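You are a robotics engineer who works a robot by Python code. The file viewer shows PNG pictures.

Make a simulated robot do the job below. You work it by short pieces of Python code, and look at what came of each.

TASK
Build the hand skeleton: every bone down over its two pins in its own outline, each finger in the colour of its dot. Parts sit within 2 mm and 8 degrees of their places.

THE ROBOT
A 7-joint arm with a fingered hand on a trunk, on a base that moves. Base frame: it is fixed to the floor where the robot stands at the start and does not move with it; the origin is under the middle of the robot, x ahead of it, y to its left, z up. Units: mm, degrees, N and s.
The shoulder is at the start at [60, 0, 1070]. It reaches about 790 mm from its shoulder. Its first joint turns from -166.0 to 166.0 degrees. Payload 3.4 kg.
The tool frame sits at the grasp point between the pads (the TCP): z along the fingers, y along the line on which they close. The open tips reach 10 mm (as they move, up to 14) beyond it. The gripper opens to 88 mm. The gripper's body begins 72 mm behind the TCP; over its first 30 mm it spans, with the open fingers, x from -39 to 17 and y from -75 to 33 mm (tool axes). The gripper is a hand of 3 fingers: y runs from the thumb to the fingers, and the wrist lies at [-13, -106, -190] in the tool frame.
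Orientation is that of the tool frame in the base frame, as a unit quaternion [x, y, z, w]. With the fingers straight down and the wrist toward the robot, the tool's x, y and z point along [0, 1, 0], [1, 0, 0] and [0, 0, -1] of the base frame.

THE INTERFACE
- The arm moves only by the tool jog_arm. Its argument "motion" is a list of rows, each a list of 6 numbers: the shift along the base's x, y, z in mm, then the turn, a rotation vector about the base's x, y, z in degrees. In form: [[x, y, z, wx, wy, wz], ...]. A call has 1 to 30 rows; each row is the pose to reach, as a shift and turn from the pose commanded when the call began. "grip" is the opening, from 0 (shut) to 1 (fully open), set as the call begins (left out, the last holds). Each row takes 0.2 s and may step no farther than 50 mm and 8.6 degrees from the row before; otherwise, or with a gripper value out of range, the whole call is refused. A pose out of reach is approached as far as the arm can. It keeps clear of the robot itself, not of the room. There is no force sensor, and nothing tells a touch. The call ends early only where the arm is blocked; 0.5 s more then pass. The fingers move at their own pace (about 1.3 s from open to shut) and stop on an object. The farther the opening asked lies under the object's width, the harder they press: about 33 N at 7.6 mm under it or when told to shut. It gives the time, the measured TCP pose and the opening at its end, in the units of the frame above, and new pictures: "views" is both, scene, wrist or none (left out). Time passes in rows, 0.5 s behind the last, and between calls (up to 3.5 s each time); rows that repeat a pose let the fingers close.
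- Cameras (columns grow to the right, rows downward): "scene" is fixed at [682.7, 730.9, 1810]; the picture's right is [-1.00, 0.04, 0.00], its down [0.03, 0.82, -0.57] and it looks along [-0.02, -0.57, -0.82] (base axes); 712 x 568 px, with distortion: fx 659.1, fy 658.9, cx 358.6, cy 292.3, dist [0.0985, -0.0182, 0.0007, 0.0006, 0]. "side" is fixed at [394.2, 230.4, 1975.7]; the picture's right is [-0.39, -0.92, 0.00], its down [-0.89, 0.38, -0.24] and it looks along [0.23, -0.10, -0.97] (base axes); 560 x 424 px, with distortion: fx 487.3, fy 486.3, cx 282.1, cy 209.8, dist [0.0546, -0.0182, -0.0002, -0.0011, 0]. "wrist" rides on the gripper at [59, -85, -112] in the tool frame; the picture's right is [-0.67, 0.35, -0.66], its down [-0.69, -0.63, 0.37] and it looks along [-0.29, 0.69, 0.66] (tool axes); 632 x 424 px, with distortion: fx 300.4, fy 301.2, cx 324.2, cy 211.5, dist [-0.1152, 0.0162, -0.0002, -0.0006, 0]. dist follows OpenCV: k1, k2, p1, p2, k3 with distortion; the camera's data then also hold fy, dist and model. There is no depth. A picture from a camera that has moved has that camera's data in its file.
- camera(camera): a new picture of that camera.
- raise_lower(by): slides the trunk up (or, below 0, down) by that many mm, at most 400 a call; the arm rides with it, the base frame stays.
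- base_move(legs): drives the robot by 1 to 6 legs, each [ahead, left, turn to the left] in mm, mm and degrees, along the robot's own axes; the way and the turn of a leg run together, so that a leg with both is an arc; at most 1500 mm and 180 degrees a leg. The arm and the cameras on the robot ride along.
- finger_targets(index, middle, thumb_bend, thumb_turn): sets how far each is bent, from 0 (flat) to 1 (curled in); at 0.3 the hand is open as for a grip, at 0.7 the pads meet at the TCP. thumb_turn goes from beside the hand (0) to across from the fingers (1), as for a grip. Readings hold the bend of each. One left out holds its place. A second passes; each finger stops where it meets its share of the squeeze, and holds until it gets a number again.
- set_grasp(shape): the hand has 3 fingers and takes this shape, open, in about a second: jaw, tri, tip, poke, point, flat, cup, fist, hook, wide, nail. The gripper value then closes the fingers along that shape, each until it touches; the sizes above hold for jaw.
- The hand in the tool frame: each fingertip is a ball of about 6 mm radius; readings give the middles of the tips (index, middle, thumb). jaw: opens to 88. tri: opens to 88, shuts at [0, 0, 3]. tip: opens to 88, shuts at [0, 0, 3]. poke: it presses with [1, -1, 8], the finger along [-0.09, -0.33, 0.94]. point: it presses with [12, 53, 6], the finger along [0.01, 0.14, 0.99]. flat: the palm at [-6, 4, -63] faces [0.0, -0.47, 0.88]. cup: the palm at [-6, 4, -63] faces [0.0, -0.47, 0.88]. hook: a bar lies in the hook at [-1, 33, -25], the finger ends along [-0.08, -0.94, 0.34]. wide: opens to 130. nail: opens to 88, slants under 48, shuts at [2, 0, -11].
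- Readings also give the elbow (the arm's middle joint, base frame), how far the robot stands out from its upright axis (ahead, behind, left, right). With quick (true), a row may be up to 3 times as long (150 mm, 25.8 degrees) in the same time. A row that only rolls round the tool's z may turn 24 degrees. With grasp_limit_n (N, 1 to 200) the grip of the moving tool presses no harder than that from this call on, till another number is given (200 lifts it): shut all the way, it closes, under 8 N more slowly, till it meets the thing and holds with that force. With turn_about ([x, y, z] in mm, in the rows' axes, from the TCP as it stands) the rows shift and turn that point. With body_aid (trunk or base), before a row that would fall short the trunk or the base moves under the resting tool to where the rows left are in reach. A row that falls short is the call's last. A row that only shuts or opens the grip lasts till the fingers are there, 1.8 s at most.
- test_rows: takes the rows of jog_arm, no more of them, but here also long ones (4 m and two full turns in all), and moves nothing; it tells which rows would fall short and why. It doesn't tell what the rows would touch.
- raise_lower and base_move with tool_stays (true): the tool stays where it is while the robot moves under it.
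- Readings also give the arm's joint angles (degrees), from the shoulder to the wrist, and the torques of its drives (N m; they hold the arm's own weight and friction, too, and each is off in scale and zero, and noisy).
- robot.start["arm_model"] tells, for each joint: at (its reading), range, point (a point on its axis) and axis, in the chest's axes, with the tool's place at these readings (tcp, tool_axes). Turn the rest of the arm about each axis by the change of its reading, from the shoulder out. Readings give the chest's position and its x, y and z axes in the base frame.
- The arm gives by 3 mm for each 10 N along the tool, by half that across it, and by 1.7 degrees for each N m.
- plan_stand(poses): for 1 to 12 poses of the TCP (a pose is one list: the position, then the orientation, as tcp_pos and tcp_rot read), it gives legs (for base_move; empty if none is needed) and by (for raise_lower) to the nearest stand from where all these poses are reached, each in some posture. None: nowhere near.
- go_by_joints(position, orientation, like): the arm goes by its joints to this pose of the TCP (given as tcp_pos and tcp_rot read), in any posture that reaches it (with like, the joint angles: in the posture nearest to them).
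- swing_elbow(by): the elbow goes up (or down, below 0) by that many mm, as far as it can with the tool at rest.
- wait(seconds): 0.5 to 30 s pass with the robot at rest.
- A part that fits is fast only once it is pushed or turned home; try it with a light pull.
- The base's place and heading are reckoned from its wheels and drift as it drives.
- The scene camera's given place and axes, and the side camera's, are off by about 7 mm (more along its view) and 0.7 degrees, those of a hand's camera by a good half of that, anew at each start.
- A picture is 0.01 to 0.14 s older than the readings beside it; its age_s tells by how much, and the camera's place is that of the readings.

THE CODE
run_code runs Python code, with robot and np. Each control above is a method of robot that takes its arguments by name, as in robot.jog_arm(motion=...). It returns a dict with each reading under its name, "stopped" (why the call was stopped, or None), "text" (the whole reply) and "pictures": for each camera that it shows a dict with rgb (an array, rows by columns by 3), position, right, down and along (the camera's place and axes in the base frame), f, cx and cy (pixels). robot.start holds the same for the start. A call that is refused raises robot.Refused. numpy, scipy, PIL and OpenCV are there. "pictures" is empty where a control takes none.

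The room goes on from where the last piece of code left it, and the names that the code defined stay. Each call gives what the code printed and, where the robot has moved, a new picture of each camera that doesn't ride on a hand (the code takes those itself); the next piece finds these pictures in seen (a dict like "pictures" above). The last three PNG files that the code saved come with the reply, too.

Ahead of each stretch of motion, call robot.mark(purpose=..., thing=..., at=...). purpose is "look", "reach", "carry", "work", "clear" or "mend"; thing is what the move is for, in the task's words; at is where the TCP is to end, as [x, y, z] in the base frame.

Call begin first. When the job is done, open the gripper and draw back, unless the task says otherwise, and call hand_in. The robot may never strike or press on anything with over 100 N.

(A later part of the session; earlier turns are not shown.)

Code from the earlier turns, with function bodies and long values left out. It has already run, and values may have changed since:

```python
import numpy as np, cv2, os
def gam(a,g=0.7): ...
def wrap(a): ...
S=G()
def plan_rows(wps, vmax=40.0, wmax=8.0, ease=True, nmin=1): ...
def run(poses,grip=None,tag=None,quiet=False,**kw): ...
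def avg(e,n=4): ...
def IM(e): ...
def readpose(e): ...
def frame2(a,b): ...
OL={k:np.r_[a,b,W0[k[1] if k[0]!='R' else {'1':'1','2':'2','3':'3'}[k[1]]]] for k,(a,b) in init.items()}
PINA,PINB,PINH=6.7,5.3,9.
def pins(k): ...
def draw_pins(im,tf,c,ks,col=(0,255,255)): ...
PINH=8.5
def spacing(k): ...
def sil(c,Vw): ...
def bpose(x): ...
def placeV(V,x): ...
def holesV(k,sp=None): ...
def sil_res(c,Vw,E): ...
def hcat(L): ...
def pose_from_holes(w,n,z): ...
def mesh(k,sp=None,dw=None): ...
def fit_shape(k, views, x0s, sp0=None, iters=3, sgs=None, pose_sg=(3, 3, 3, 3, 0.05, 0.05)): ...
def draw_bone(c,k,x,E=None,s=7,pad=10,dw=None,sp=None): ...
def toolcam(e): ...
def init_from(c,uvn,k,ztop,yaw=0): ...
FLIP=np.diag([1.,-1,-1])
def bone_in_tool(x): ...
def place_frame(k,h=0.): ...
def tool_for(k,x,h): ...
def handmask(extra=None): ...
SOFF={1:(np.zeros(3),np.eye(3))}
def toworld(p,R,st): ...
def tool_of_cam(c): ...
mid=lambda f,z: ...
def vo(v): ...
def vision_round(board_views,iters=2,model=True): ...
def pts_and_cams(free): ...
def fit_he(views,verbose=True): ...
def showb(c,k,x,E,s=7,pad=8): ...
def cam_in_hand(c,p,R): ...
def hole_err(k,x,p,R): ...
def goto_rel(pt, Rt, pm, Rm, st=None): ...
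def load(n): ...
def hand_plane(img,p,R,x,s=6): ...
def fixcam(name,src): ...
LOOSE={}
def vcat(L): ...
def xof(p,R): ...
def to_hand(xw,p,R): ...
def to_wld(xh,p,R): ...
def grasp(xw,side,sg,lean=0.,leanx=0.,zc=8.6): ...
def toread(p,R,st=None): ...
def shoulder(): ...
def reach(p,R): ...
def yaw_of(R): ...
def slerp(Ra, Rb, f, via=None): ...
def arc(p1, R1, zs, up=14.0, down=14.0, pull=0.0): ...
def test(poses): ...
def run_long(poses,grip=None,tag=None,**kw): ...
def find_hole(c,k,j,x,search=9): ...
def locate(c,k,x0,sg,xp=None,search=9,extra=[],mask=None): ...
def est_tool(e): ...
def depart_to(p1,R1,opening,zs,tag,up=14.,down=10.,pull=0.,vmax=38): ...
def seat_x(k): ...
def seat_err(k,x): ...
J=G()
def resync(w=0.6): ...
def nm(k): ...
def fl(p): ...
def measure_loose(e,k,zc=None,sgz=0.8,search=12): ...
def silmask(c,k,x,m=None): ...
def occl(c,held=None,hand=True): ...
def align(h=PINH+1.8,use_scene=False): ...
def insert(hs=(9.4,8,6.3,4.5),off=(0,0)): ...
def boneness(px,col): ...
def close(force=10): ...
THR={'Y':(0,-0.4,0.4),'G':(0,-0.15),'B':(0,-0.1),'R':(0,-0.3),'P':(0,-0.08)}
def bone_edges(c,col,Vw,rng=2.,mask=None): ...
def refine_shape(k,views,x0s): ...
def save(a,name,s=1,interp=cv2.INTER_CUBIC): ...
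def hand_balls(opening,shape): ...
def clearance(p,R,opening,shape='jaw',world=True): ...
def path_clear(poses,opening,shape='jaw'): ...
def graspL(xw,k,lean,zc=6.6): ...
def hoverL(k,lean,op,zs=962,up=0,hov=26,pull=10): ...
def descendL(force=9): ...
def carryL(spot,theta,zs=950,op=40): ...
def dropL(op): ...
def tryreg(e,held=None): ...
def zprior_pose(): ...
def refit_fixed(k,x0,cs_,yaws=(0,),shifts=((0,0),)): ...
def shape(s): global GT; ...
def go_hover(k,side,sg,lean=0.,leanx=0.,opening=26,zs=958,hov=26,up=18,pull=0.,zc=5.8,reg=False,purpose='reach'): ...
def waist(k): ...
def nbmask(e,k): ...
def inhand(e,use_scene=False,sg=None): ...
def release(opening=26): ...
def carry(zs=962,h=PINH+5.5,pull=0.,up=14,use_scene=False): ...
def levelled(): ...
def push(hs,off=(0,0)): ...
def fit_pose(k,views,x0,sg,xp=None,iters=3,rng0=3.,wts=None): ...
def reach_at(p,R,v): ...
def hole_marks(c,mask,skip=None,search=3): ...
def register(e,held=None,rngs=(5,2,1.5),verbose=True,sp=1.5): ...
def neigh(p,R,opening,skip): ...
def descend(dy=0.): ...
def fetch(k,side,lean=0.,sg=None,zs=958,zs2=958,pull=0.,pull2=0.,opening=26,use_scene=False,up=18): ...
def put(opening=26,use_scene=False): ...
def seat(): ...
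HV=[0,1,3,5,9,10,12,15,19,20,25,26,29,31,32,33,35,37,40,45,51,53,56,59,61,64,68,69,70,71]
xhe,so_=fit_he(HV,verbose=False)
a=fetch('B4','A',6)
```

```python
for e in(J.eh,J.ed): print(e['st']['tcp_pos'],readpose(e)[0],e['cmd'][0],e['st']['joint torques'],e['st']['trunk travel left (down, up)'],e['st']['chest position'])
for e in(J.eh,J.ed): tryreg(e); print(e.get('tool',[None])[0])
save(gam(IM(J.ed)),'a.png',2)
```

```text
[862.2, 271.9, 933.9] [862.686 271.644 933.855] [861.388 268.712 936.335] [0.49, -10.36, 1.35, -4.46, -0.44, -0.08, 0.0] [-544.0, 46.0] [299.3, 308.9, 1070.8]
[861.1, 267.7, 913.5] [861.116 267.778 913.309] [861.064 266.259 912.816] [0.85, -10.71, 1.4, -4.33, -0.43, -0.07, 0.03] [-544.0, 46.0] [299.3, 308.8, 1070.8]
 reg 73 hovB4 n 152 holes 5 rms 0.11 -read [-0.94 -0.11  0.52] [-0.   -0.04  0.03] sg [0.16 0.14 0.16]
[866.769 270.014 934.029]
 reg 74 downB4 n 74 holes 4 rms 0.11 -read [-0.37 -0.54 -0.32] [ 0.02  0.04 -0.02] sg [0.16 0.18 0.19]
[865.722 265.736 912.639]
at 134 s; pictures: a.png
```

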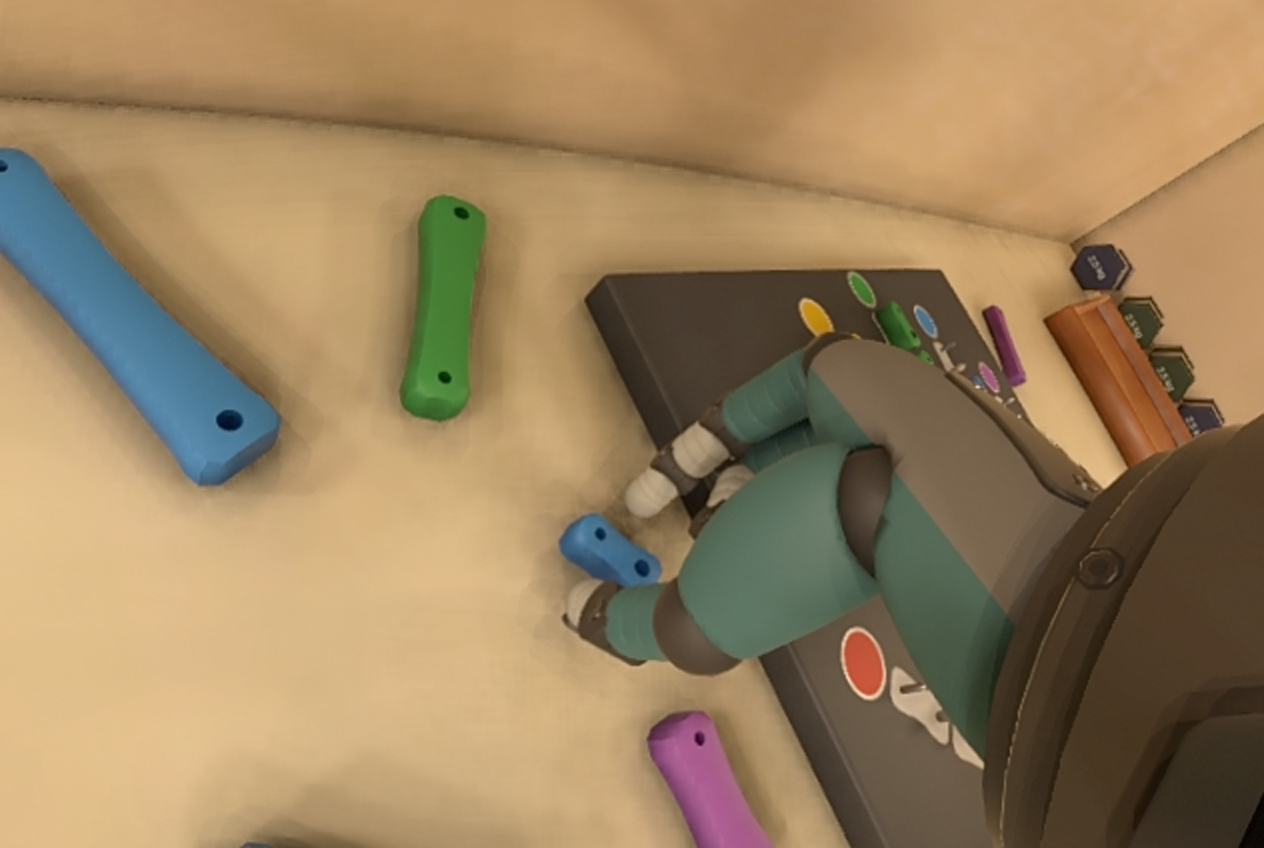

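```python
def soft(p,R,zs,up,pull,vmax):
    return plan_rows(arc(p+[0,0,6],R,zs,up,4,pull),vmax=vmax)+[(p+[0,0,2.5],R),(p,R)]
def go_hover(k,side,sg,lean=0.,leanx=0.,opening=26,zs=958,hov=24,up=18,pull=0.,zc=7.3,reg=True,purpose='reach'):
    J.k,J.side,J.sg,J.lean,J.leanx,J.zc=k,side,sg,lean,leanx,zc
    pg,Rg=grasp(LOOSE[k],side,sg,lean,leanx,zc); J.xh0=to_hand(LOOSE[k],pg,Rg)
    print(k,'yaw %.0f reach %.0f place reach %.0f'%(yaw_of(Rg),reach(pg,Rg),reach(*tool_for(k,J.xh0,0))),clearance(pg,Rg,opening,J.shape),neigh(pg,Rg,opening,k))
    robot.mark(purpose=purpose,thing=nm(k),at=fl(pg)); resync(0.3)
    poses=soft(*toread(pg+[0,0,hov],Rg),zs,up,pull,38); assert test(poses); assert path_clear(poses,opening,J.shape)[0]>4,path_clear(poses,opening,J.shape)
    e=run_long(poses,grip=opening/88 if abs(opening-S.r['opening'])>3.2 else None,tag='hov'+k); avg(e,3); J.eh=e; J.reg=reg
    if reg: tryreg(e)
    J.xhov,E,J.hs_h,t=measure_loose(e,k,sgz=.5); return showb(t,k,J.xhov,E,5,30)
def off_plan(e):
    k=J.k; J.ed=e
    if J.reg: tryreg(e)
    J.xdown,E,J.hs_d,t=measure_loose(e,k,sgz=.5); g=np.array([J.sg,0,6.]); p,R=est_tool(e)
    d=(R@FLIP)@(placeV(g,J.xdown)-placeV(g,J.xh0)); print('  bone off plan (world)',d.round(2)); return d,showb(t,k,J.xdown,E,5,22)
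def settle(e):
    d,im=off_plan(e)
    if d[2]<-1.1 or np.hypot(d[0],d[1])>3.2:
        assert np.abs(d).max()<6
        e=run([(S.p+d*[1,1,0.9],S.R)],tag='down2'+J.k,quiet=True); avg(e,3); d,im=off_plan(e)
    assert -1.8<d[2]<3 and np.hypot(d[0],d[1])<3.5,'off plan'
    return im
def descend(dy=0.):
    k=J.k; p,R=est_tool(J.eh); xw=to_wld(J.xhov,p,R); xw[4:]=0; xw[2]=LOOSE[k][2]
    pg,Rg=grasp(xw,J.side,J.sg,J.lean,J.leanx,J.zc); pg=pg+Rg[:,1]*dy
    pc,Rc=goto_rel(pg,Rg,p,R); e=run([(pc+[0,0,h],Rc) for h in(16,8,2.5,0)],tag='down'+k,quiet=True); avg(e,3)
    assert not S.r['stopped']; return settle(e)
def carry(zs=962,h=PINH+5.5,pull=0.,up=14,use_scene=False):
    k=J.k; J.xp=J.xh.copy(); pt,Rt=tool_for(k,J.xh,h); print(k,'place yaw %.0f reach %.0f'%(yaw_of(Rt),reach(pt,Rt)),neigh(*tool_for(k,J.xh,0),24,k))
    robot.mark(purpose='carry',thing=nm(k),at=fl(tool_for(k,J.xh,0)[0]))
    main=soft(*toread(pt,Rt),zs,up,pull,36); assert test(main)
    poses=[(S.p+[0,0,1.5],S.R),(S.p+[0,0,2.5],S.R),(S.p+[0,0,5],S.R)]+main
    assert path_clear(poses,14,J.shape)[0]>4,path_clear(poses,14,J.shape)
    e=run_long(poses,tag='over'+k); avg(e,4); register(e,(k,J.xh)); J.e=e; return inhand(e,use_scene)
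J.reg=True
b=settle(J.ed); c_=close(9); assert S.r['opening']>4
d_=carry(zs=958); save(hcat([b,c_,d_]),'a.png'); save(put(),'b.png')
```

```text
reg 74 downB4 n 74 holes 4 rms 0.11 -read [-0.37 -0.54 -0.32] [ 0.02  0.04 -0.02] sg [0.16 0.18 0.19]
 loose B4 in hand [ -8.35   2.13 -11.96  -0.07  -0.68   5.85] d [ 0.14  0.09 -0.22  0.53 -0.19 -0.08] holes [0, 1] n 104 cost 17.9
  bone off plan (world) [ 0.74  1.69 -2.85]
 reg 75 down2B4 n 55 holes 4 rms 0.11 -read [-0.43  0.02 -0.58] [ 0.02 -0.01 -0.05] sg [0.15 0.19 0.19]
 loose B4 in hand [-8.19  1.7  -8.74 -0.19 -0.61  5.8 ] d [ 0.16  0.07 -0.25  0.39 -0.18 -0.1 ] holes [0, 1] n 113 cost 20.6
  bone off plan (world) [0.78 1.19 0.37]
 grip 6.0 [0.68, 0.97, 0.64, 1.0] [[1.1, 5.7, 4.7], [-7.5, -2.8, -45.0], [-0.2, -11.5, 1.9]] 
  x [-8.37  2.09 -8.69  3.51 -0.32  5.6 ] d [-0.15  0.2  -0.03  3.56  0.11 -0.31] [1] 94 cost 11.5
B4 place yaw -108 reach 539 (9.8, 'B3', 5)
t 139.6 tcp [851.7 -14.8 937.2] err [ 0.734 -1.45  -2.39 ] rot [0.33 0.05 0.1 ] open 5.9 q [27.2, 56.1, 19.8, 53.7, -55.4, 72.9, 105.4] trunk [-544.0, 46.0]
 reg 77 overB4 n 553 holes 5 rms 0.19 -read [-0.71  0.36  0.36] [ 0.05 -0.02 -0.06] sg [0.04 0.03 0.08]
  held [-7.94  2.2  -8.64  3.67  0.11  5.15] [0.23 0.32 0.43 0.67 0.7  0.64] [84] cost 6.7 open 5.9 hole moved {1: [-0.3, -0.42]}
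  err [[0.31, -0.43, 11.97], [0.31, -0.39, 12.05]]
 reg 78 alignB4 n 561 holes 5 rms 0.19 -read [-1.07 -0.74  0.55] [-0.02 -0.09 -0.02] sg [0.03 0.03 0.08]
  held [-8.01  2.21 -8.6   3.67  0.35  5.41] [0.23 0.32 0.44 0.68 0.7  0.64] [84] cost 7.8 open 5.9 hole moved {1: [-0.02, -0.05]}
  err [[0.2, 0.65, 11.38], [0.2, 0.71, 11.3]]
 reg 79 insB4 n 494 holes 5 rms 0.20 -read [-0.65  0.12  0.82] [ 0.14 -0.15 -0.01] sg [0.04 0.02 0.08]
  tool would give [[-1.34, 0.5, 4.52], [-1.34, 0.43, 4.48]] torq [0.72, -13.9, 0.7, -4.92, -0.48, -0.09, 0.04]
  held [-7.11  1.92 -9.08  1.47  0.23  2.33] [0.24 0.34 0.46 0.77 0.72 0.76] [80] cost 10.1 open 5.8 hole moved {1: [0.7, -1.88]}
  err [[-0.42, 0.14, 4.13], [-0.46, -0.5, 4.89]]
 reg 80 seatB4 n 457 holes 6 rms 0.22 -read [-0.69  0.48 -0.25] [ 0.15 -0.11 -0.03] sg [0.04 0.02 0.07]
  held [-7.25  2.07 -8.93  0.92 -0.02  3.4 ] [0.23 0.34 0.45 0.75 0.72 0.72] [78] cost 8.7 open 5.8 hole moved {1: [-0.33, 0.11]}
  err [[-0.65, 0.22, -0.02], [-0.68, -0.56, 0.47]]
 reg 81 relB4 n 454 holes 4 rms 0.22 -read [-0.87 -0.05 -0.57] [ 0.1  -0.18 -0.01] sg [0.04 0.02 0.08]
  free fit [[-0.47, -0.16, 0.16], [-0.47, -0.1, -0.08]] [0.2 0.9] cost 7.3 93
  seated fit [[-0.32, -0.3, 0.0], [-0.32, -0.1, -0.0]] cost 9.4 94 [0, 1]
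at 144 s; pictures: scene, side, a.png, b.png
```

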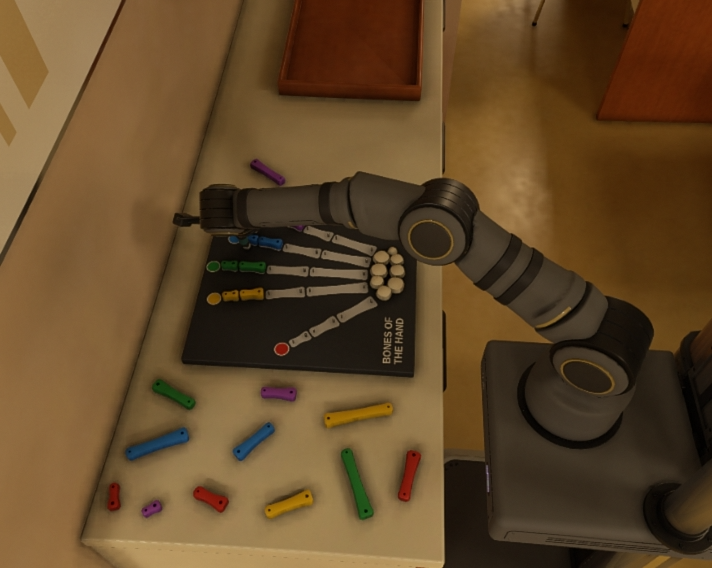

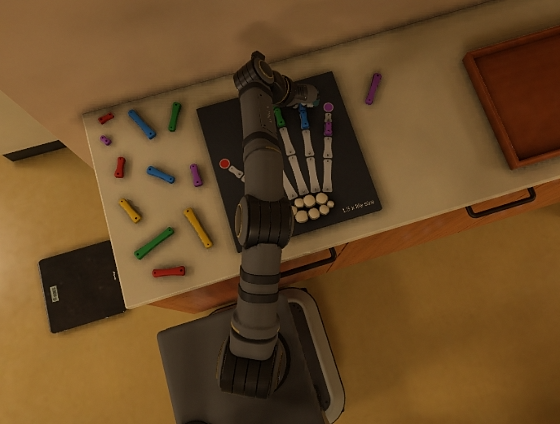

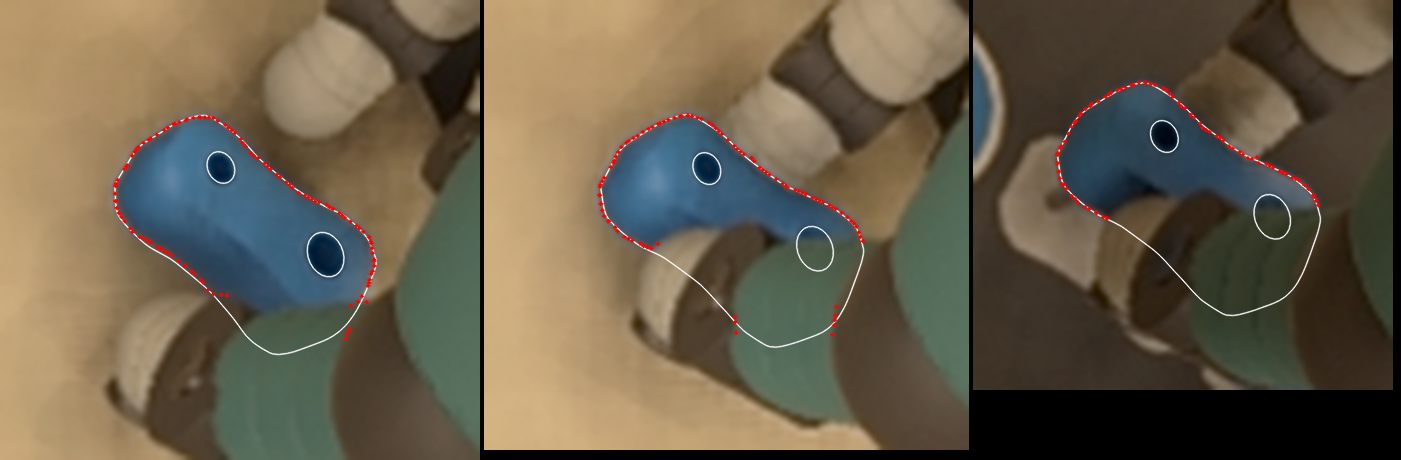

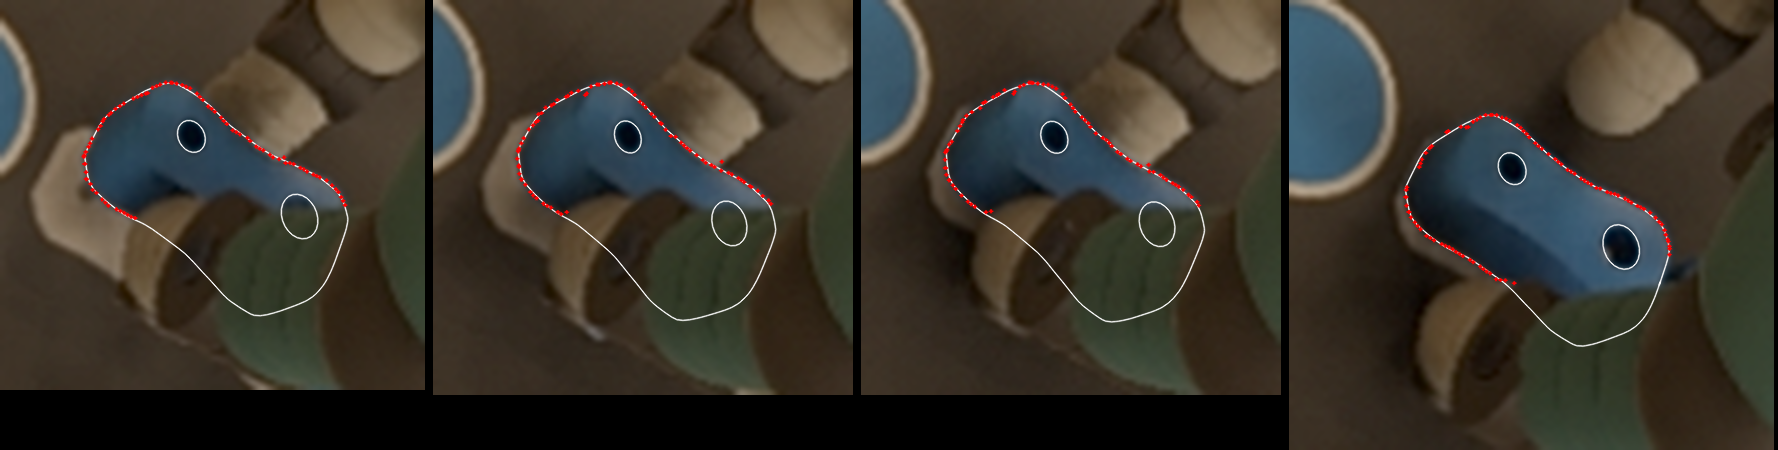

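```python
def boneness(px,col):
    R,Gc,B=[px[...,i]+2. for i in range(3)]
    if col=='B': return np.minimum(np.log(B/R)-np.log(0.95),np.log(B/Gc)-np.log(0.93))
    if col=='G': return np.minimum(np.log(Gc/R)-np.log(1.25),np.log(Gc/B)-np.log(1.75))
    if col=='R': return np.log(R/Gc)-np.log(2.5)
    if col=='P': return np.minimum(np.log(B/Gc)-np.log(0.95),np.log(R/Gc)-np.log(1.4))
    if col=='Y': return np.minimum(np.log(0.2)-np.log(B/R),np.log(Gc/R)-np.log(0.45))
THR['B']=(0,-0.05)
def put(opening=26,use_scene=False):
    ims=[]; assert S.r['opening']>2.5 and J.n>25
    direct=np.abs(J.err[:,:2]).max()<0.7 and J.err[:,2].max()<13.5 and abs(J.err[0,2]-J.err[1,2])<1
    if not direct:
        ims.append(align(use_scene=use_scene))
        if np.abs(J.err[:,:2]).max()>1.6 or J.err[:,2].min()<PINH+0.2: print('second align'); ims.append(align(h=PINH+1.6,use_scene=use_scene))
    h=J.err[:,2].mean(); big=np.abs(J.err[:,:2]).max()>0.8 or h>11.5
    ims.append(insert(hs=((max(min(h,10.5),9.6),) if big else ())+(9.4,8,6.3,4.5))); J.hcmd=4.5
    if not J.ok and J.err[:,2].max()<7.6 and np.abs(J.err[:,:2]).max()<1.5 and S.r['opening']>2.5: ims.append(push((5.5,4,2.5)))
    if J.ok: ims.append(seat())
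    if J.ok: ims.append(release(opening))
    else: print('NOT SEATED')
    return hcat(ims[-4:])
def fetch(k,side,lean=0.,sg=None,zs=958,zs2=958,pull=0.,pull2=0.,opening=26,use_scene=False,up=18):
    a=go_hover(k,side,waist(k) if sg is None else sg,lean=lean,zs=zs,pull=pull,opening=opening,up=up); save(a,'a.png')
    d=J.xhov-to_hand(LOOSE[k],*est_tool(J.eh)); assert np.abs(d[:2]).max()<5 and J.hs_h,'bone not where expected'
    b=descend(); c_=close(9); save(hcat([a,b,c_]),'a.png'); assert S.r['opening']>4
    d_=carry(zs=zs2,pull=pull2,use_scene=use_scene); save(hcat([b,c_,d_]),'a.png')
fetch('P4','A',14,pull=20,pull2=30); save(put(),'b.png')
```

```text
P4 yaw -61 reach 531 place reach 496 (51.1, 2, 985.0) (22.3, 'R3', 0)
t 148.6 tcp [950.1 443.6 933.4] err [-1.085 -0.819 -0.872] rot [-0.09 -0.04  0.12] open 25.3 q [-12.4, 56.8, 30.5, 58.7, -68.7, 67.2, 115.6] trunk [-544.0, 46.0]
 reg 82 hovP4 n 0 holes 4 rms 0.00 -read [ 0.05 -0.97 -0.46] [ 0.02 -0.07 -0.08] sg [0.28 0.42 0.45]
 no reg AssertionError()
 loose P4 in hand [-12.61   1.18 -30.58   0.58  -0.03  13.89] d [ 0.37  0.33 -0.22  0.62 -0.08 -0.1 ] holes [1] n 78 cost 8.7
 reg 83 downP4 n 0 holes 3 rms 0.00 -read [-0.47 -1.66  0.29] [-0.   -0.05 -0.06] sg [0.31 0.5  0.52]
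 no reg AssertionError()
 loose P4 in hand [-9.47  1.96 -7.18 -0.14 -0.2  13.89] d [ 1.1   0.93 -0.7   0.49 -0.16 -0.09] holes [0, 1] n 97 cost 19.3
  bone off plan (world) [-1.2   0.44  0.57]
 grip 0.0 [0.62, 0.93, 0.66, 1.0] [[0.1, 8.4, 4.4], [-6.9, -2.2, -38.6], [-0.2, -13.3, 3.3]] 
  x [-9.19  2.41 -6.94  1.58 -0.14 14.2 ] d [ 0.23  0.21  0.02  1.5  -0.09  0.22] [1] 68 cost 3.6
Traceback (most recent call last):
  File "code86", line 28, in <module>
    fetch('P4','A',14,pull=20,pull2=30); save(put(),'b.png')
    ~~~~~^^^^^^^^^^^^^^^^^^^^^^^^^^^^^^
  File "code86", line 26, in fetch
    b=descend(); c_=close(9); save(hcat([a,b,c_]),'a.png'); assert S.r['opening']>4
                                                                   ^^^^^^^^^^^^^^^^
AssertionError
at 151 s; pictures: scene, side, a.png
```

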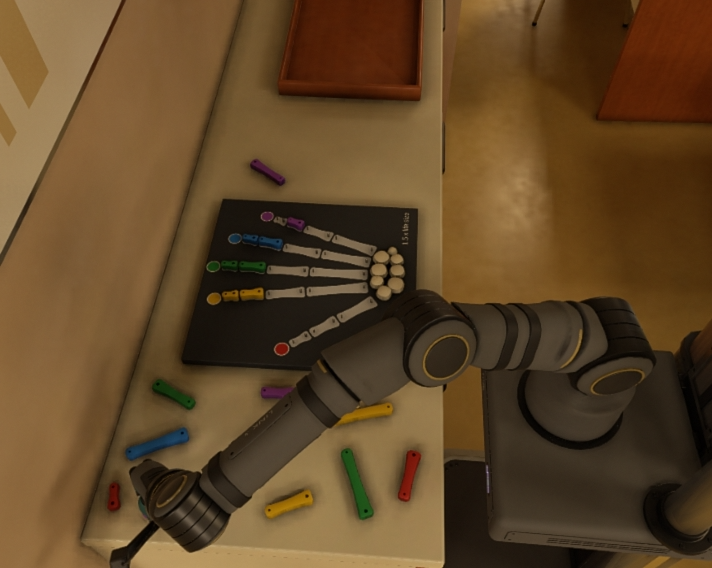

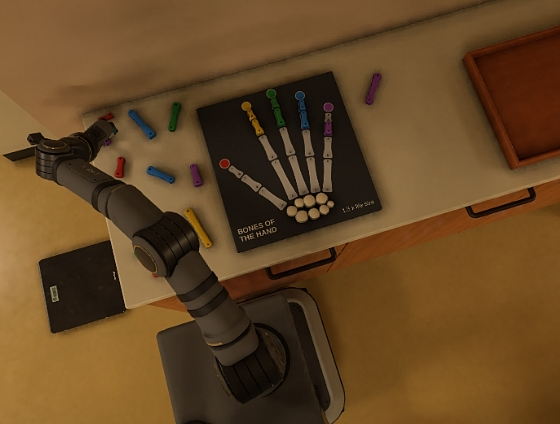

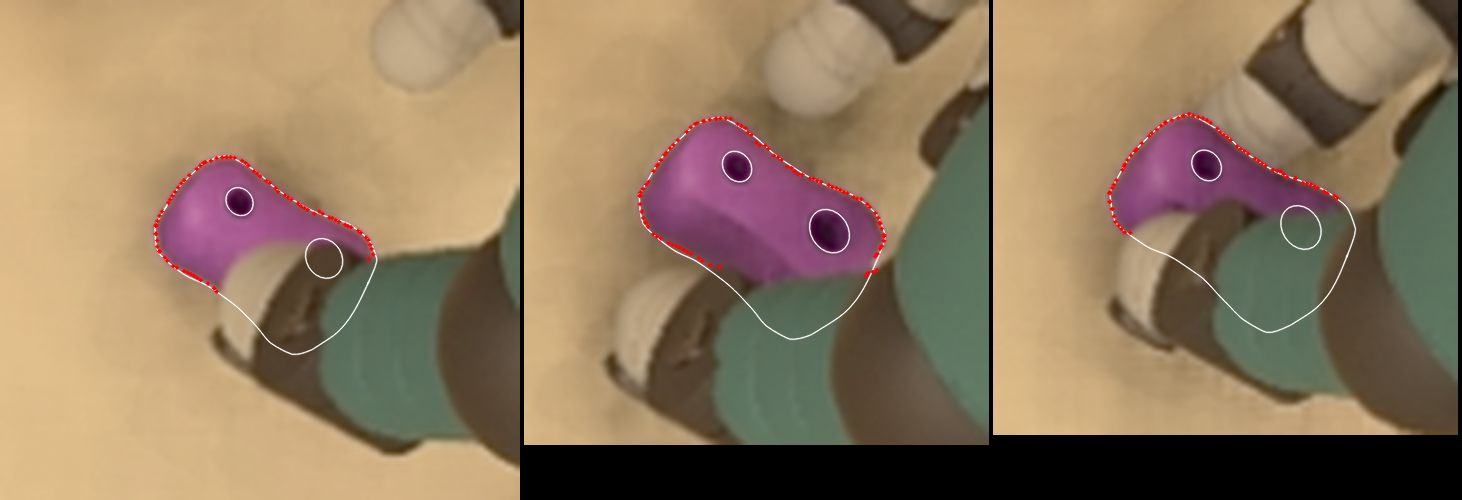

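```python
d_=carry(zs=958,pull=30); save(d_,'a.png'); print(J.n,S.r['opening'])
```

```text
P4 place yaw -116 reach 501 (7.0, 'P3', 5)
t 156.6 tcp [800.6 -60.6 938.8] err [-0.88  -0.377 -0.311] rot [-0.21  0.1   0.07] open 3.8 q [34.0, 45.6, 15.9, 72.5, -56.8, 60.7, 119.6] trunk [-544.0, 46.0]
 reg 85 overP4 n 415 holes 5 rms 0.23 -read [ 0.59  0.02 -0.5 ] [ 0.25 -0.2   0.  ] sg [0.04 0.03 0.08]
  held [-8.45  0.99 -7.13  9.41  0.95 11.93] [0.25 0.32 0.43 0.69 0.76 0.66] [77] cost 12.0 open 3.8 hole moved {1: [0.14, -0.2]}
  err [[0.44, -1.43, 13.09], [0.32, 0.18, 13.55]]
77 3.8
at 157 s; pictures: scene, side, a.png
```

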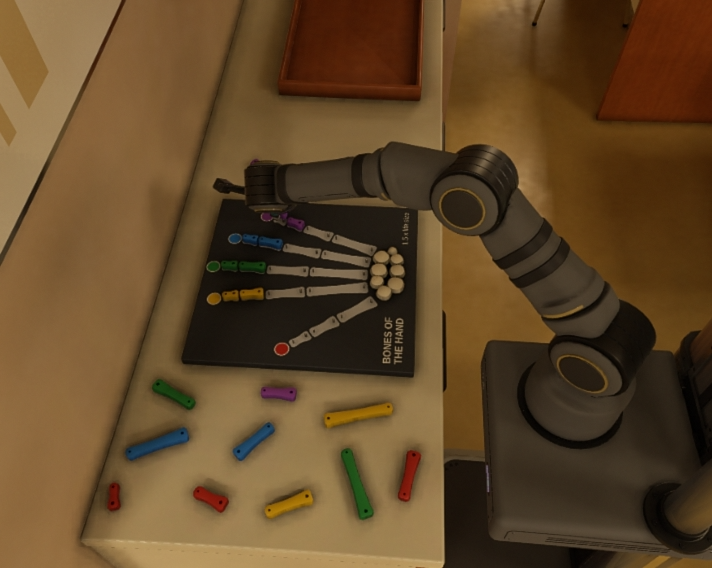

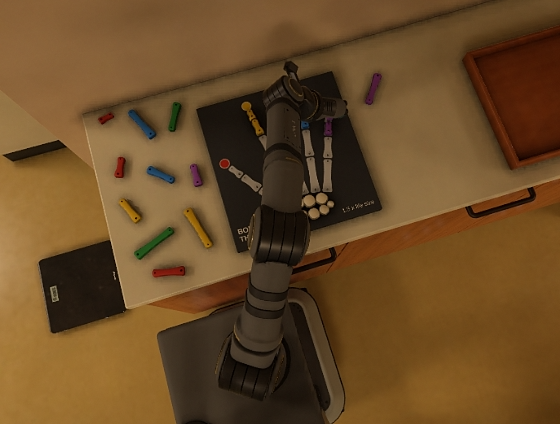

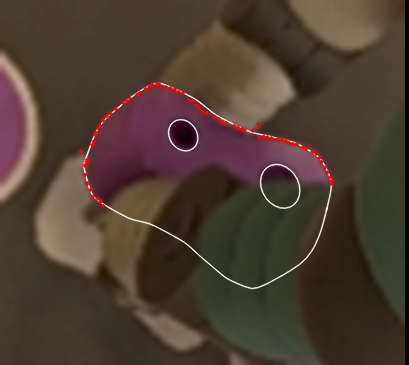

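```python
save(put(),'b.png')
```

```text
reg 86 alignP4 n 426 holes 6 rms 0.25 -read [ 0.4   0.7  -0.03] [ 0.15 -0.1   0.06] sg [0.03 0.03 0.08]
  held [-8.1   1.64 -7.19  6.74  0.63 11.91] [0.25 0.33 0.44 0.79 0.76 0.72] [73] cost 9.9 open 3.8 hole moved {1: [-0.72, -0.38]}
  err [[0.57, 1.34, 9.84], [0.55, 0.77, 9.86]]
 reg 87 insP4 n 424 holes 6 rms 0.25 -read [-0.47  1.15 -0.16] [ 0.21 -0.13 -0.01] sg [0.03 0.02 0.07]
  tool would give [[-0.71, 0.08, 3.21], [-0.71, 0.09, 3.16]] torq [0.94, -13.19, 0.27, -4.99, -0.56, -0.04, 0.05]
  held [-7.64  2.48 -7.22  3.67  1.03 12.03] [0.24 0.35 0.45 0.76 0.8  0.74] [68] cost 9.9 open 4.1 hole moved {1: [-0.77, -0.68]}
  err [[-0.16, 0.87, 3.28], [-0.18, 0.24, 3.22]]
 reg 88 seatP4 n 405 holes 5 rms 0.25 -read [ 0.03  0.72 -0.32] [ 0.21 -0.16  0.04] sg [0.03 0.02 0.07]
  held [-8.08  2.69 -7.04  3.24  0.47 13.29] [0.27 0.35 0.46 0.89 0.81 1.03] [56] cost 5.7 open 4.1 hole moved {1: [-0.06, 0.78]}
  err [[0.08, 0.79, 1.18], [0.05, 0.07, 0.86]]
 reg 89 relP4 n 406 holes 5 rms 0.24 -read [-0.13 -0.17 -0.14] [ 0.2  -0.09 -0.04] sg [0.03 0.02 0.07]
  free fit [[-0.09, -0.06, -0.33], [-0.09, -0.32, -0.44]] [0.6 0.5] cost 12.2 76
  seated fit [[0.15, 0.03, -0.0], [0.15, -0.17, -0.0]] cost 12.9 76 [0, 1]
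at 162 s; pictures: scene, side, b.png
```

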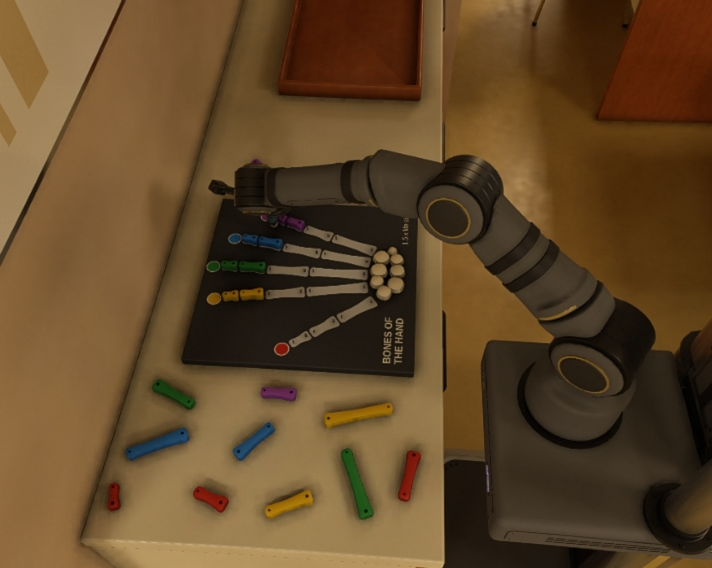

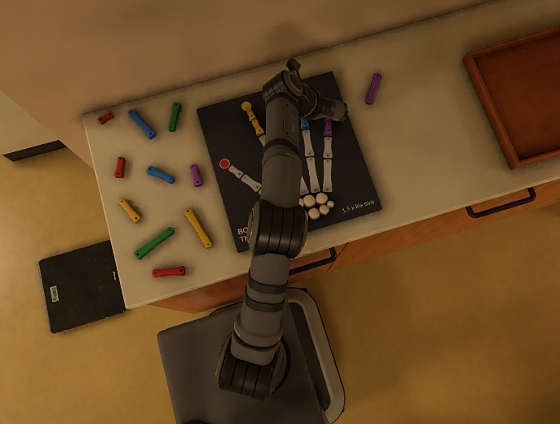

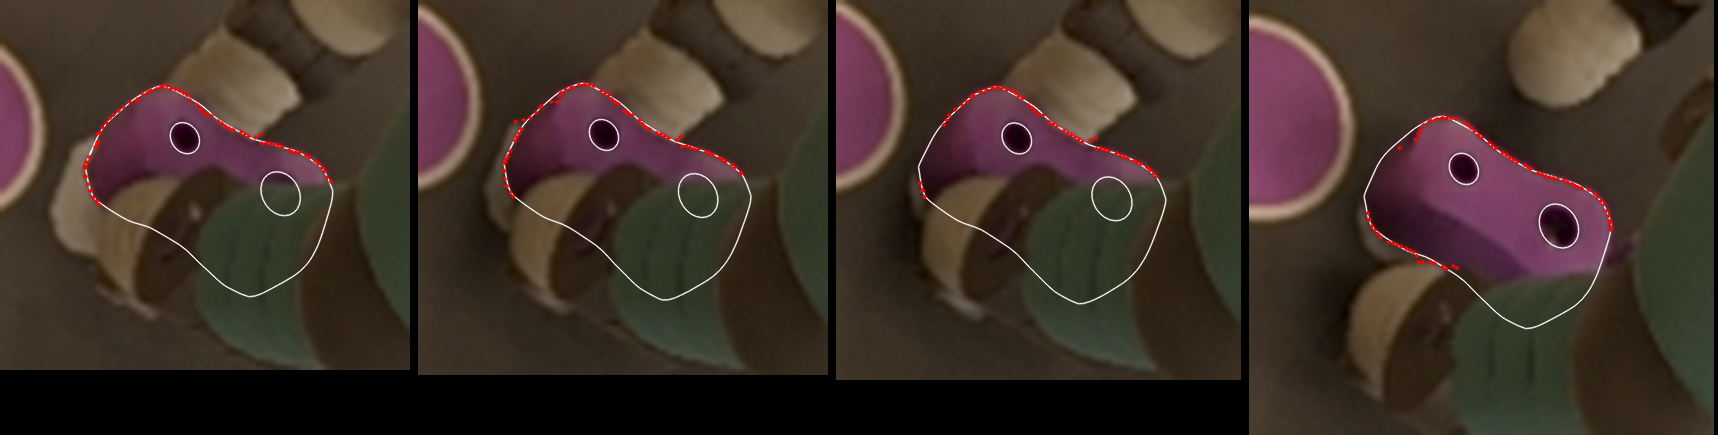

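```python
def tipgap():
    f=np.array(S.r['fingertips']); return float(f[0,1]-f[2,1])
def fetch(k,side,lean=0.,sg=None,zs=958,zs2=958,pull=0.,pull2=0.,opening=26,use_scene=False,up=18):
    a=go_hover(k,side,waist(k) if sg is None else sg,lean=lean,zs=zs,pull=pull,opening=opening,up=up); save(a,'a.png')
    d=J.xhov-to_hand(LOOSE[k],*est_tool(J.eh)); assert np.abs(d[:2]).max()<5 and J.hs_h,'bone not where expected'
    b=descend(); c_=close(9); save(hcat([a,b,c_]),'a.png'); assert tipgap()>18
    d_=carry(zs=zs2,pull=pull2,use_scene=use_scene); save(hcat([b,c_,d_]),'a.png')
print(S.r['fingertips'],tipgap())
for k,side,lean in[('P2','A',0),('Y2','A',0),('B1','A',10),('B2','B',6),('R2','B',0),('G2','A',-5)]:
    pg,Rg=grasp(LOOSE[k],side,waist(k),lean,0,7.3); xh=to_hand(LOOSE[k],pg,Rg); pt,Rt=tool_for(k,xh,0)
    print(k,side,'L %.0f waist %.0f'%(OL[k][1]-OL[k][0],waist(k)+PINA),'pick yaw %.0f reach %.0f'%(yaw_of(Rg),reach(pg,Rg)),clearance(pg,Rg,26,'tip'),neigh(pg,Rg,26,k),'| place yaw %.0f reach %.0f'%(yaw_of(Rt),reach(pt,Rt)),neigh(pt,Rt,26,k))
fetch('P2','A',0)
```

```text
[[0.3, 19.0, 3.5], [-7.2, -4.7, -40.2], [0.0, -18.8, 2.1]] 37.8
P2 A L 53 waist 28 pick yaw -97 reach 440 (134.3, 13, 990.0) (19.0, 'B2', 4) | place yaw -115 reach 469 (20.4, 'P3', 0)
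Y2 A L 65 waist 38 pick yaw -72 reach 440 (210.6, 13, 990.0) (56.7, 'B2', 2) | place yaw -87 reach 426 (22.8, 'Y3', 0)
B1 A L 85 waist 48 pick yaw -71 reach 542 (36.0, 13, 987.0) (37.7, 'G2', 6) | place yaw -105 reach 352 (77.4, 'P3', 1)
B2 B L 66 waist 36 pick yaw -48 reach 416 (161.9, 3, 990.0) (43.0, 'P2', 6) | place yaw 75 reach 540 (16.9, 'P3', 4)
R2 B L 48 waist 25 pick yaw 63 reach 481 (109.5, 9, 990.0) (31.6, 'B2', 4) | place yaw 120 reach 480 (85.8, 'Y3', 4)
G2 A L 71 waist 40 pick yaw 58 reach 537 (35.4, 9, 990.0) (29.1, 'B1', 1) | place yaw -96 reach 467 (14.0, 'B3', 1)
P2 yaw -97 reach 440 place reach 469 (134.3, 13, 990.0) (19.0, 'B2', 4)
t 164.9 tcp [789.9 278.9 935.5] err [-1.06   0.299  1.15 ] rot [-0.11  0.01 -0.01] open 28.4 q [6.9, 34.8, 29.9, 93.5, -51.7, 79.9, 132.7] trunk [-544.0, 46.0]
 reg 90 hovP2 n 860 holes 8 rms 0.10 -read [ 0.34  0.31 -0.73] [-0.1   0.02 -0.12] sg [0.1  0.13 0.13]
 loose P2 in hand [-20.54   0.26 -34.26   0.25   0.27  -0.12] d [ 0.02 -0.16  0.17  0.1   0.06 -0.08] holes [1] n 143 cost 8.1
 reg 91 downP2 n 930 holes 2 rms 0.10 -read [-0.46 -1.01 -0.19] [-0.06 -0.02 -0.15] sg [0.12 0.19 0.15]
 loose P2 in hand [-22.43   0.25  -8.78  -0.03  -0.2   -0.09] d [ 0.13 -0.08  0.35  0.29  0.03 -0.08] holes [1] n 139 cost 16.4
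  bone off plan (world) [-1.02 -0.64  1.15]
 grip 17.1 [0.66, 1.0, 0.64, 1.0] [[0.4, 11.2, 2.7], [-6.8, -2.6, -49.1], [1.3, -11.2, 2.0]] 
  x [-22.42  -1.2   -9.12  -0.03  -0.14  -0.27] d [ 0.2  -1.03 -0.05 -0.15  0.15 -0.22] [1] 123 cost 9.4
P2 place yaw -115 reach 474 (18.0, 'P3', 0)
t 171.2 tcp [738.4 -27.1 938.7] err [ 1.823 -0.368 -0.468] rot [ 0.26 -0.06  0.21] open 15.4 q [35.3, 38.3, 16.1, 83.1, -51.5, 67.9, 110.0] trunk [-544.0, 46.0]
 reg 93 overP2 n 626 holes 8 rms 0.20 -read [-0.9   1.03 -0.68] [-0.1  -0.   -0.05] sg [0.03 0.02 0.04]
  held [-22.31  -0.28  -8.65  -1.93   1.11   0.5 ] [0.19 0.3  0.44 0.38 0.68 0.46] [126] cost 13.9 open 15.4 hole moved {1: [0.19, -1.31]}
  err [[-0.25, 1.78, 13.59], [-0.27, 0.56, 12.99]]
at 171 s; pictures: scene, side, a.png
```

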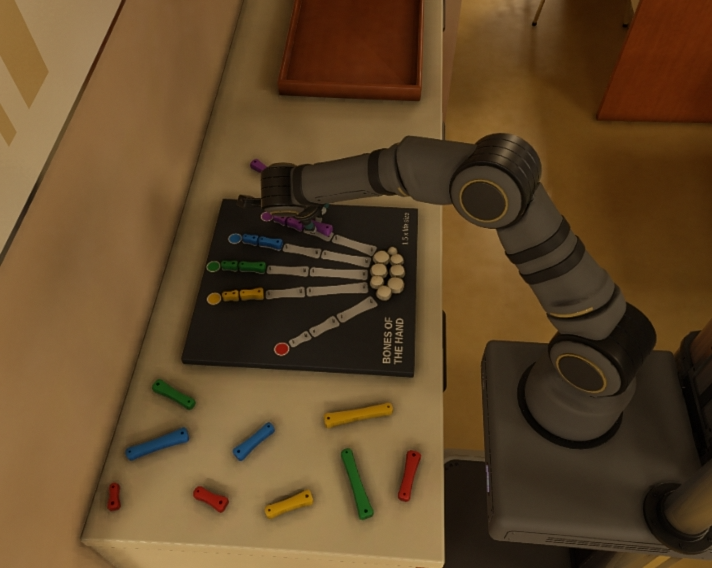

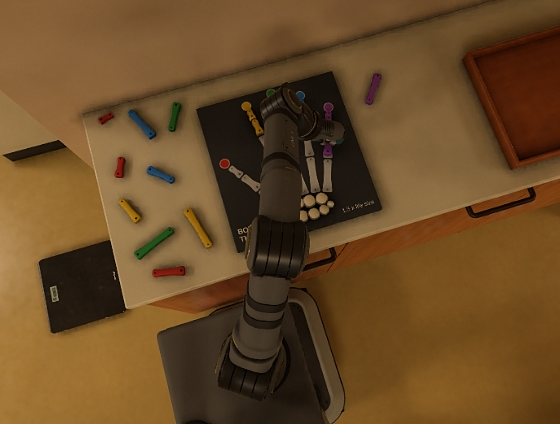

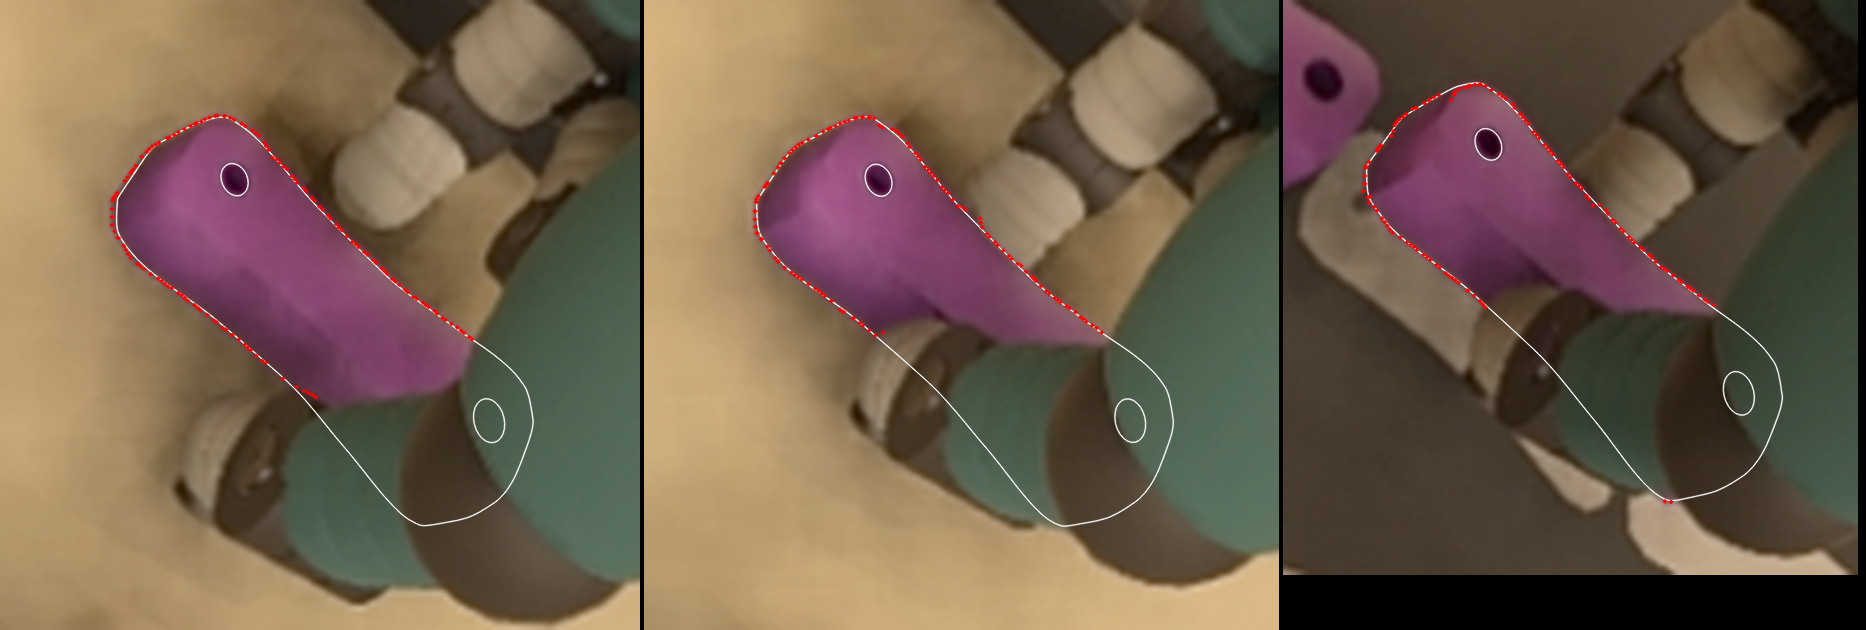

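```python
xs=J.xh.copy(); im=inhand(J.e,use_scene=True); save(im,'a.png')
```

```text
wrist only [-22.32  -0.26  -8.63  -1.96   1.11   0.54] [0.19 0.3  0.44 0.36 0.68 0.45]
  held [-22.31  -0.25  -8.62  -1.96   1.08   0.53] [0.15 0.24 0.33 0.35 0.68 0.44] [127, 49] cost 14.5 open 15.4 hole moved {1: [0.0, -0.0]}
  err [[-0.25, 1.81, 13.62], [-0.27, 0.57, 13.0]]
at 171 s; pictures: a.png
```

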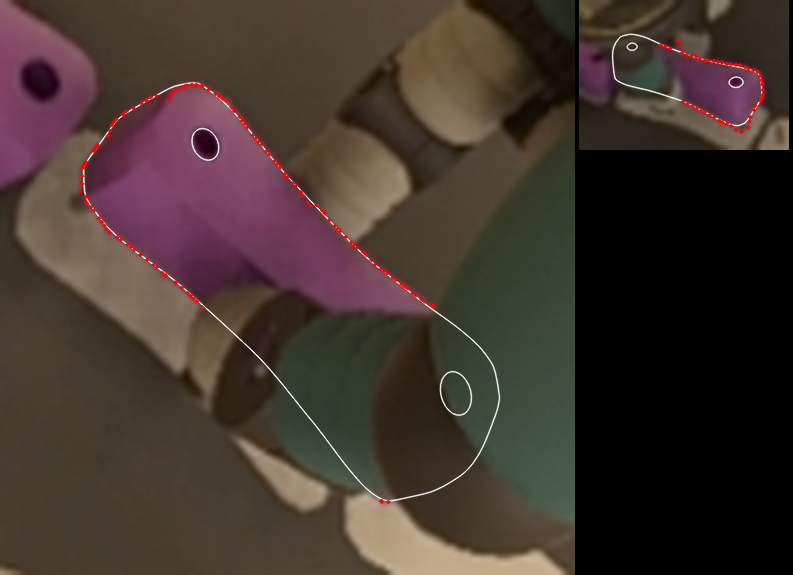

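```python
save(put(use_scene=True),'b.png')
```

```text
reg 94 alignP2 n 612 holes 8 rms 0.22 -read [-0.28  0.71 -0.35] [-0.04  0.02 -0.01] sg [0.03 0.02 0.04]
  wrist only [-22.22  -0.37  -8.75  -1.62   1.24   0.19] [0.2  0.33 0.46 0.45 0.68 0.52]
  held [-22.25  -0.22  -8.6   -1.84   1.15   0.39] [0.16 0.23 0.34 0.36 0.68 0.46] [122, 45] cost 15.2 open 15.4 hole moved {1: [0.02, -0.02]}
  err [[0.26, -0.37, 9.71], [0.26, -0.37, 9.96]]
 reg 95 insP2 n 613 holes 7 rms 0.22 -read [0.49 0.4  0.29] [-0.1  -0.02  0.  ] sg [0.03 0.02 0.04]
  tool would give [[0.53, 0.42, 4.59], [0.53, 0.4, 4.53]] torq [-0.05, -11.62, 1.26, -4.97, -0.25, -0.29, 0.03]
  held [-23.08  -0.49  -7.68  -2.17   1.05   3.06] [0.25 0.42 0.56 0.7  0.7  0.89] [109] cost 13.7 open 15.4 hole moved {1: [-0.29, 0.3]}
  err [[-0.3, 0.15, 5.51], [-0.34, -0.14, 3.58]]
 reg 96 seatP2 n 598 holes 7 rms 0.22 -read [ 0.12 -0.11 -0.13] [-0.05 -0.02  0.02] sg [0.03 0.01 0.04]
  held [-22.65  -0.51  -8.51  -2.3    0.42   1.33] [0.22 0.25 0.4  0.36 0.72 0.49] [98] cost 15.9 open 13.1 hole moved {1: [0.23, -0.3]}
  err [[-1.03, 0.44, 0.96], [-1.03, 0.12, 0.25]]
 reg 97 relP2 n 595 holes 7 rms 0.22 -read [ 0.12 -0.13 -0.15] [-0.07 -0.07  0.02] sg [0.03 0.01 0.04]
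  free fit [[-1.07, 0.39, 0.73], [-1.08, 0.04, 0.07]] [-0.1  0.9] cost 14.9 124
  seated fit [[-0.94, -0.11, 0.0], [-0.94, 0.0, -0.0]] cost 16.0 125 [1]
at 176 s; pictures: scene, side, b.png
```

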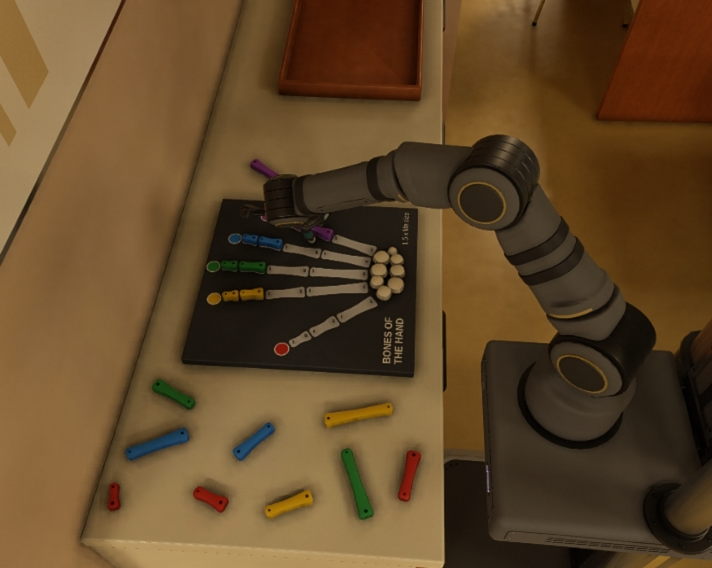

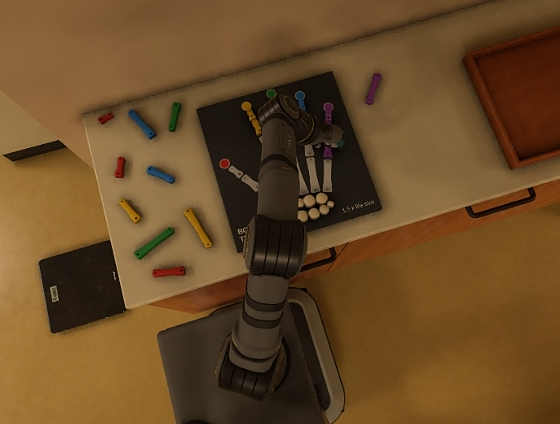

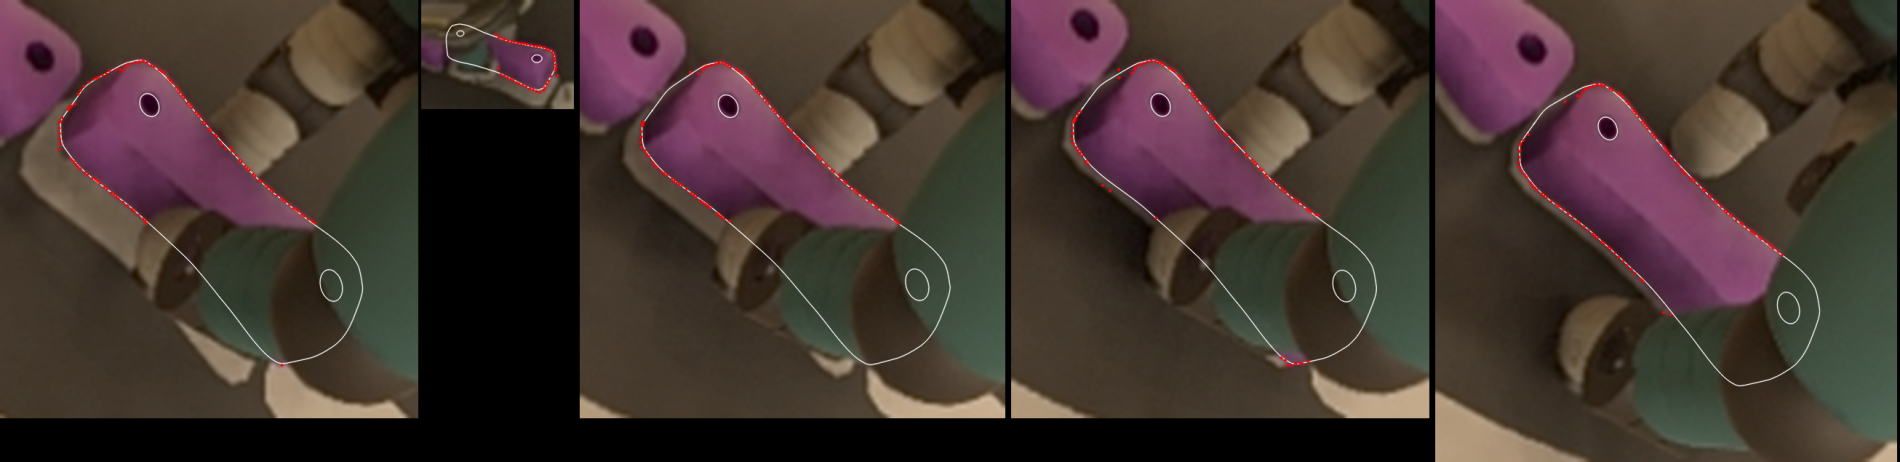

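```python
fetch('Y2','A',0,use_scene=True)
```

```text
Y2 yaw -72 reach 439 place reach 427 (210.6, 13, 990.0) (56.7, 'B2', 2)
t 180.8 tcp [774.1 444.8 935. ] err [ 1.98  -0.874  0.651] rot [0.23 0.04 0.12] open 26.7 q [-9.6, 36.7, 37.1, 93.7, -56.6, 80.5, 132.1] trunk [-544.0, 46.0]
 reg 98 hovY2 n 328 holes 6 rms 0.10 -read [-0.31 -0.43  0.05] [-0.05  0.03 -0.03] sg [0.28 0.42 0.39]
 loose Y2 in hand [-31.24   3.38 -33.86  -0.1   -0.18  -0.09] d [ 0.33  0.93  0.29  0.02 -0.02 -0.06] holes [1] n 158 cost 28.9
 reg 99 downY2 n 642 holes 7 rms 0.08 -read [ 0.24 -0.87 -0.19] [-0.11 -0.05 -0.02] sg [0.23 0.38 0.26]
 loose Y2 in hand [-30.05   0.15  -9.56   0.22  -0.11  -0.18] d [ 0.4   0.41  0.05  0.33 -0.02 -0.18] holes [1] n 152 cost 25.0
  bone off plan (world) [ 1.21 -0.36  0.44]
 grip 10.2 [0.65, 0.97, 0.67, 1.0] [[0.2, 11.7, 3.3], [-6.5, -2.8, -45.6], [0.0, -10.3, 1.5]] 
  x [-29.68  -2.41  -9.62   2.07   0.11  -0.14] d [ 0.57 -2.32 -0.    1.78  0.32 -0.11] [1] 149 cost 15.8
Y2 place yaw -89 reach 430 (23.1, 'Y3', 0)
t 188.1 tcp [790.5 102.  939.9] err [ 0.201 -2.102  0.202] rot [-0.12  0.2   0.42] open 10.1 q [26.5, 30.8, 23.7, 97.1, -58.4, 60.3, 109.4] trunk [-544.0, 46.0]
 reg 101 overY2 n 495 holes 15 rms 0.16 -read [-0.01  0.43 -1.05] [-0.01 -0.23  0.04] sg [0.06 0.04 0.07]
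  wrist only [-29.75  -1.34  -9.87   0.04   0.64  -0.96] [0.19 0.32 0.46 0.32 0.67 0.45]
  held [-29.79  -1.43  -9.92   0.12   0.88  -0.9 ] [0.18 0.28 0.4  0.29 0.66 0.41] [128, 21] cost 18.2 open 10.1 hole moved {1: [1.54, -1.22]}
  err [[-0.26, -0.69, 11.81], [-0.28, -2.04, 12.54]]
at 188 s; pictures: scene, side, a.png
```

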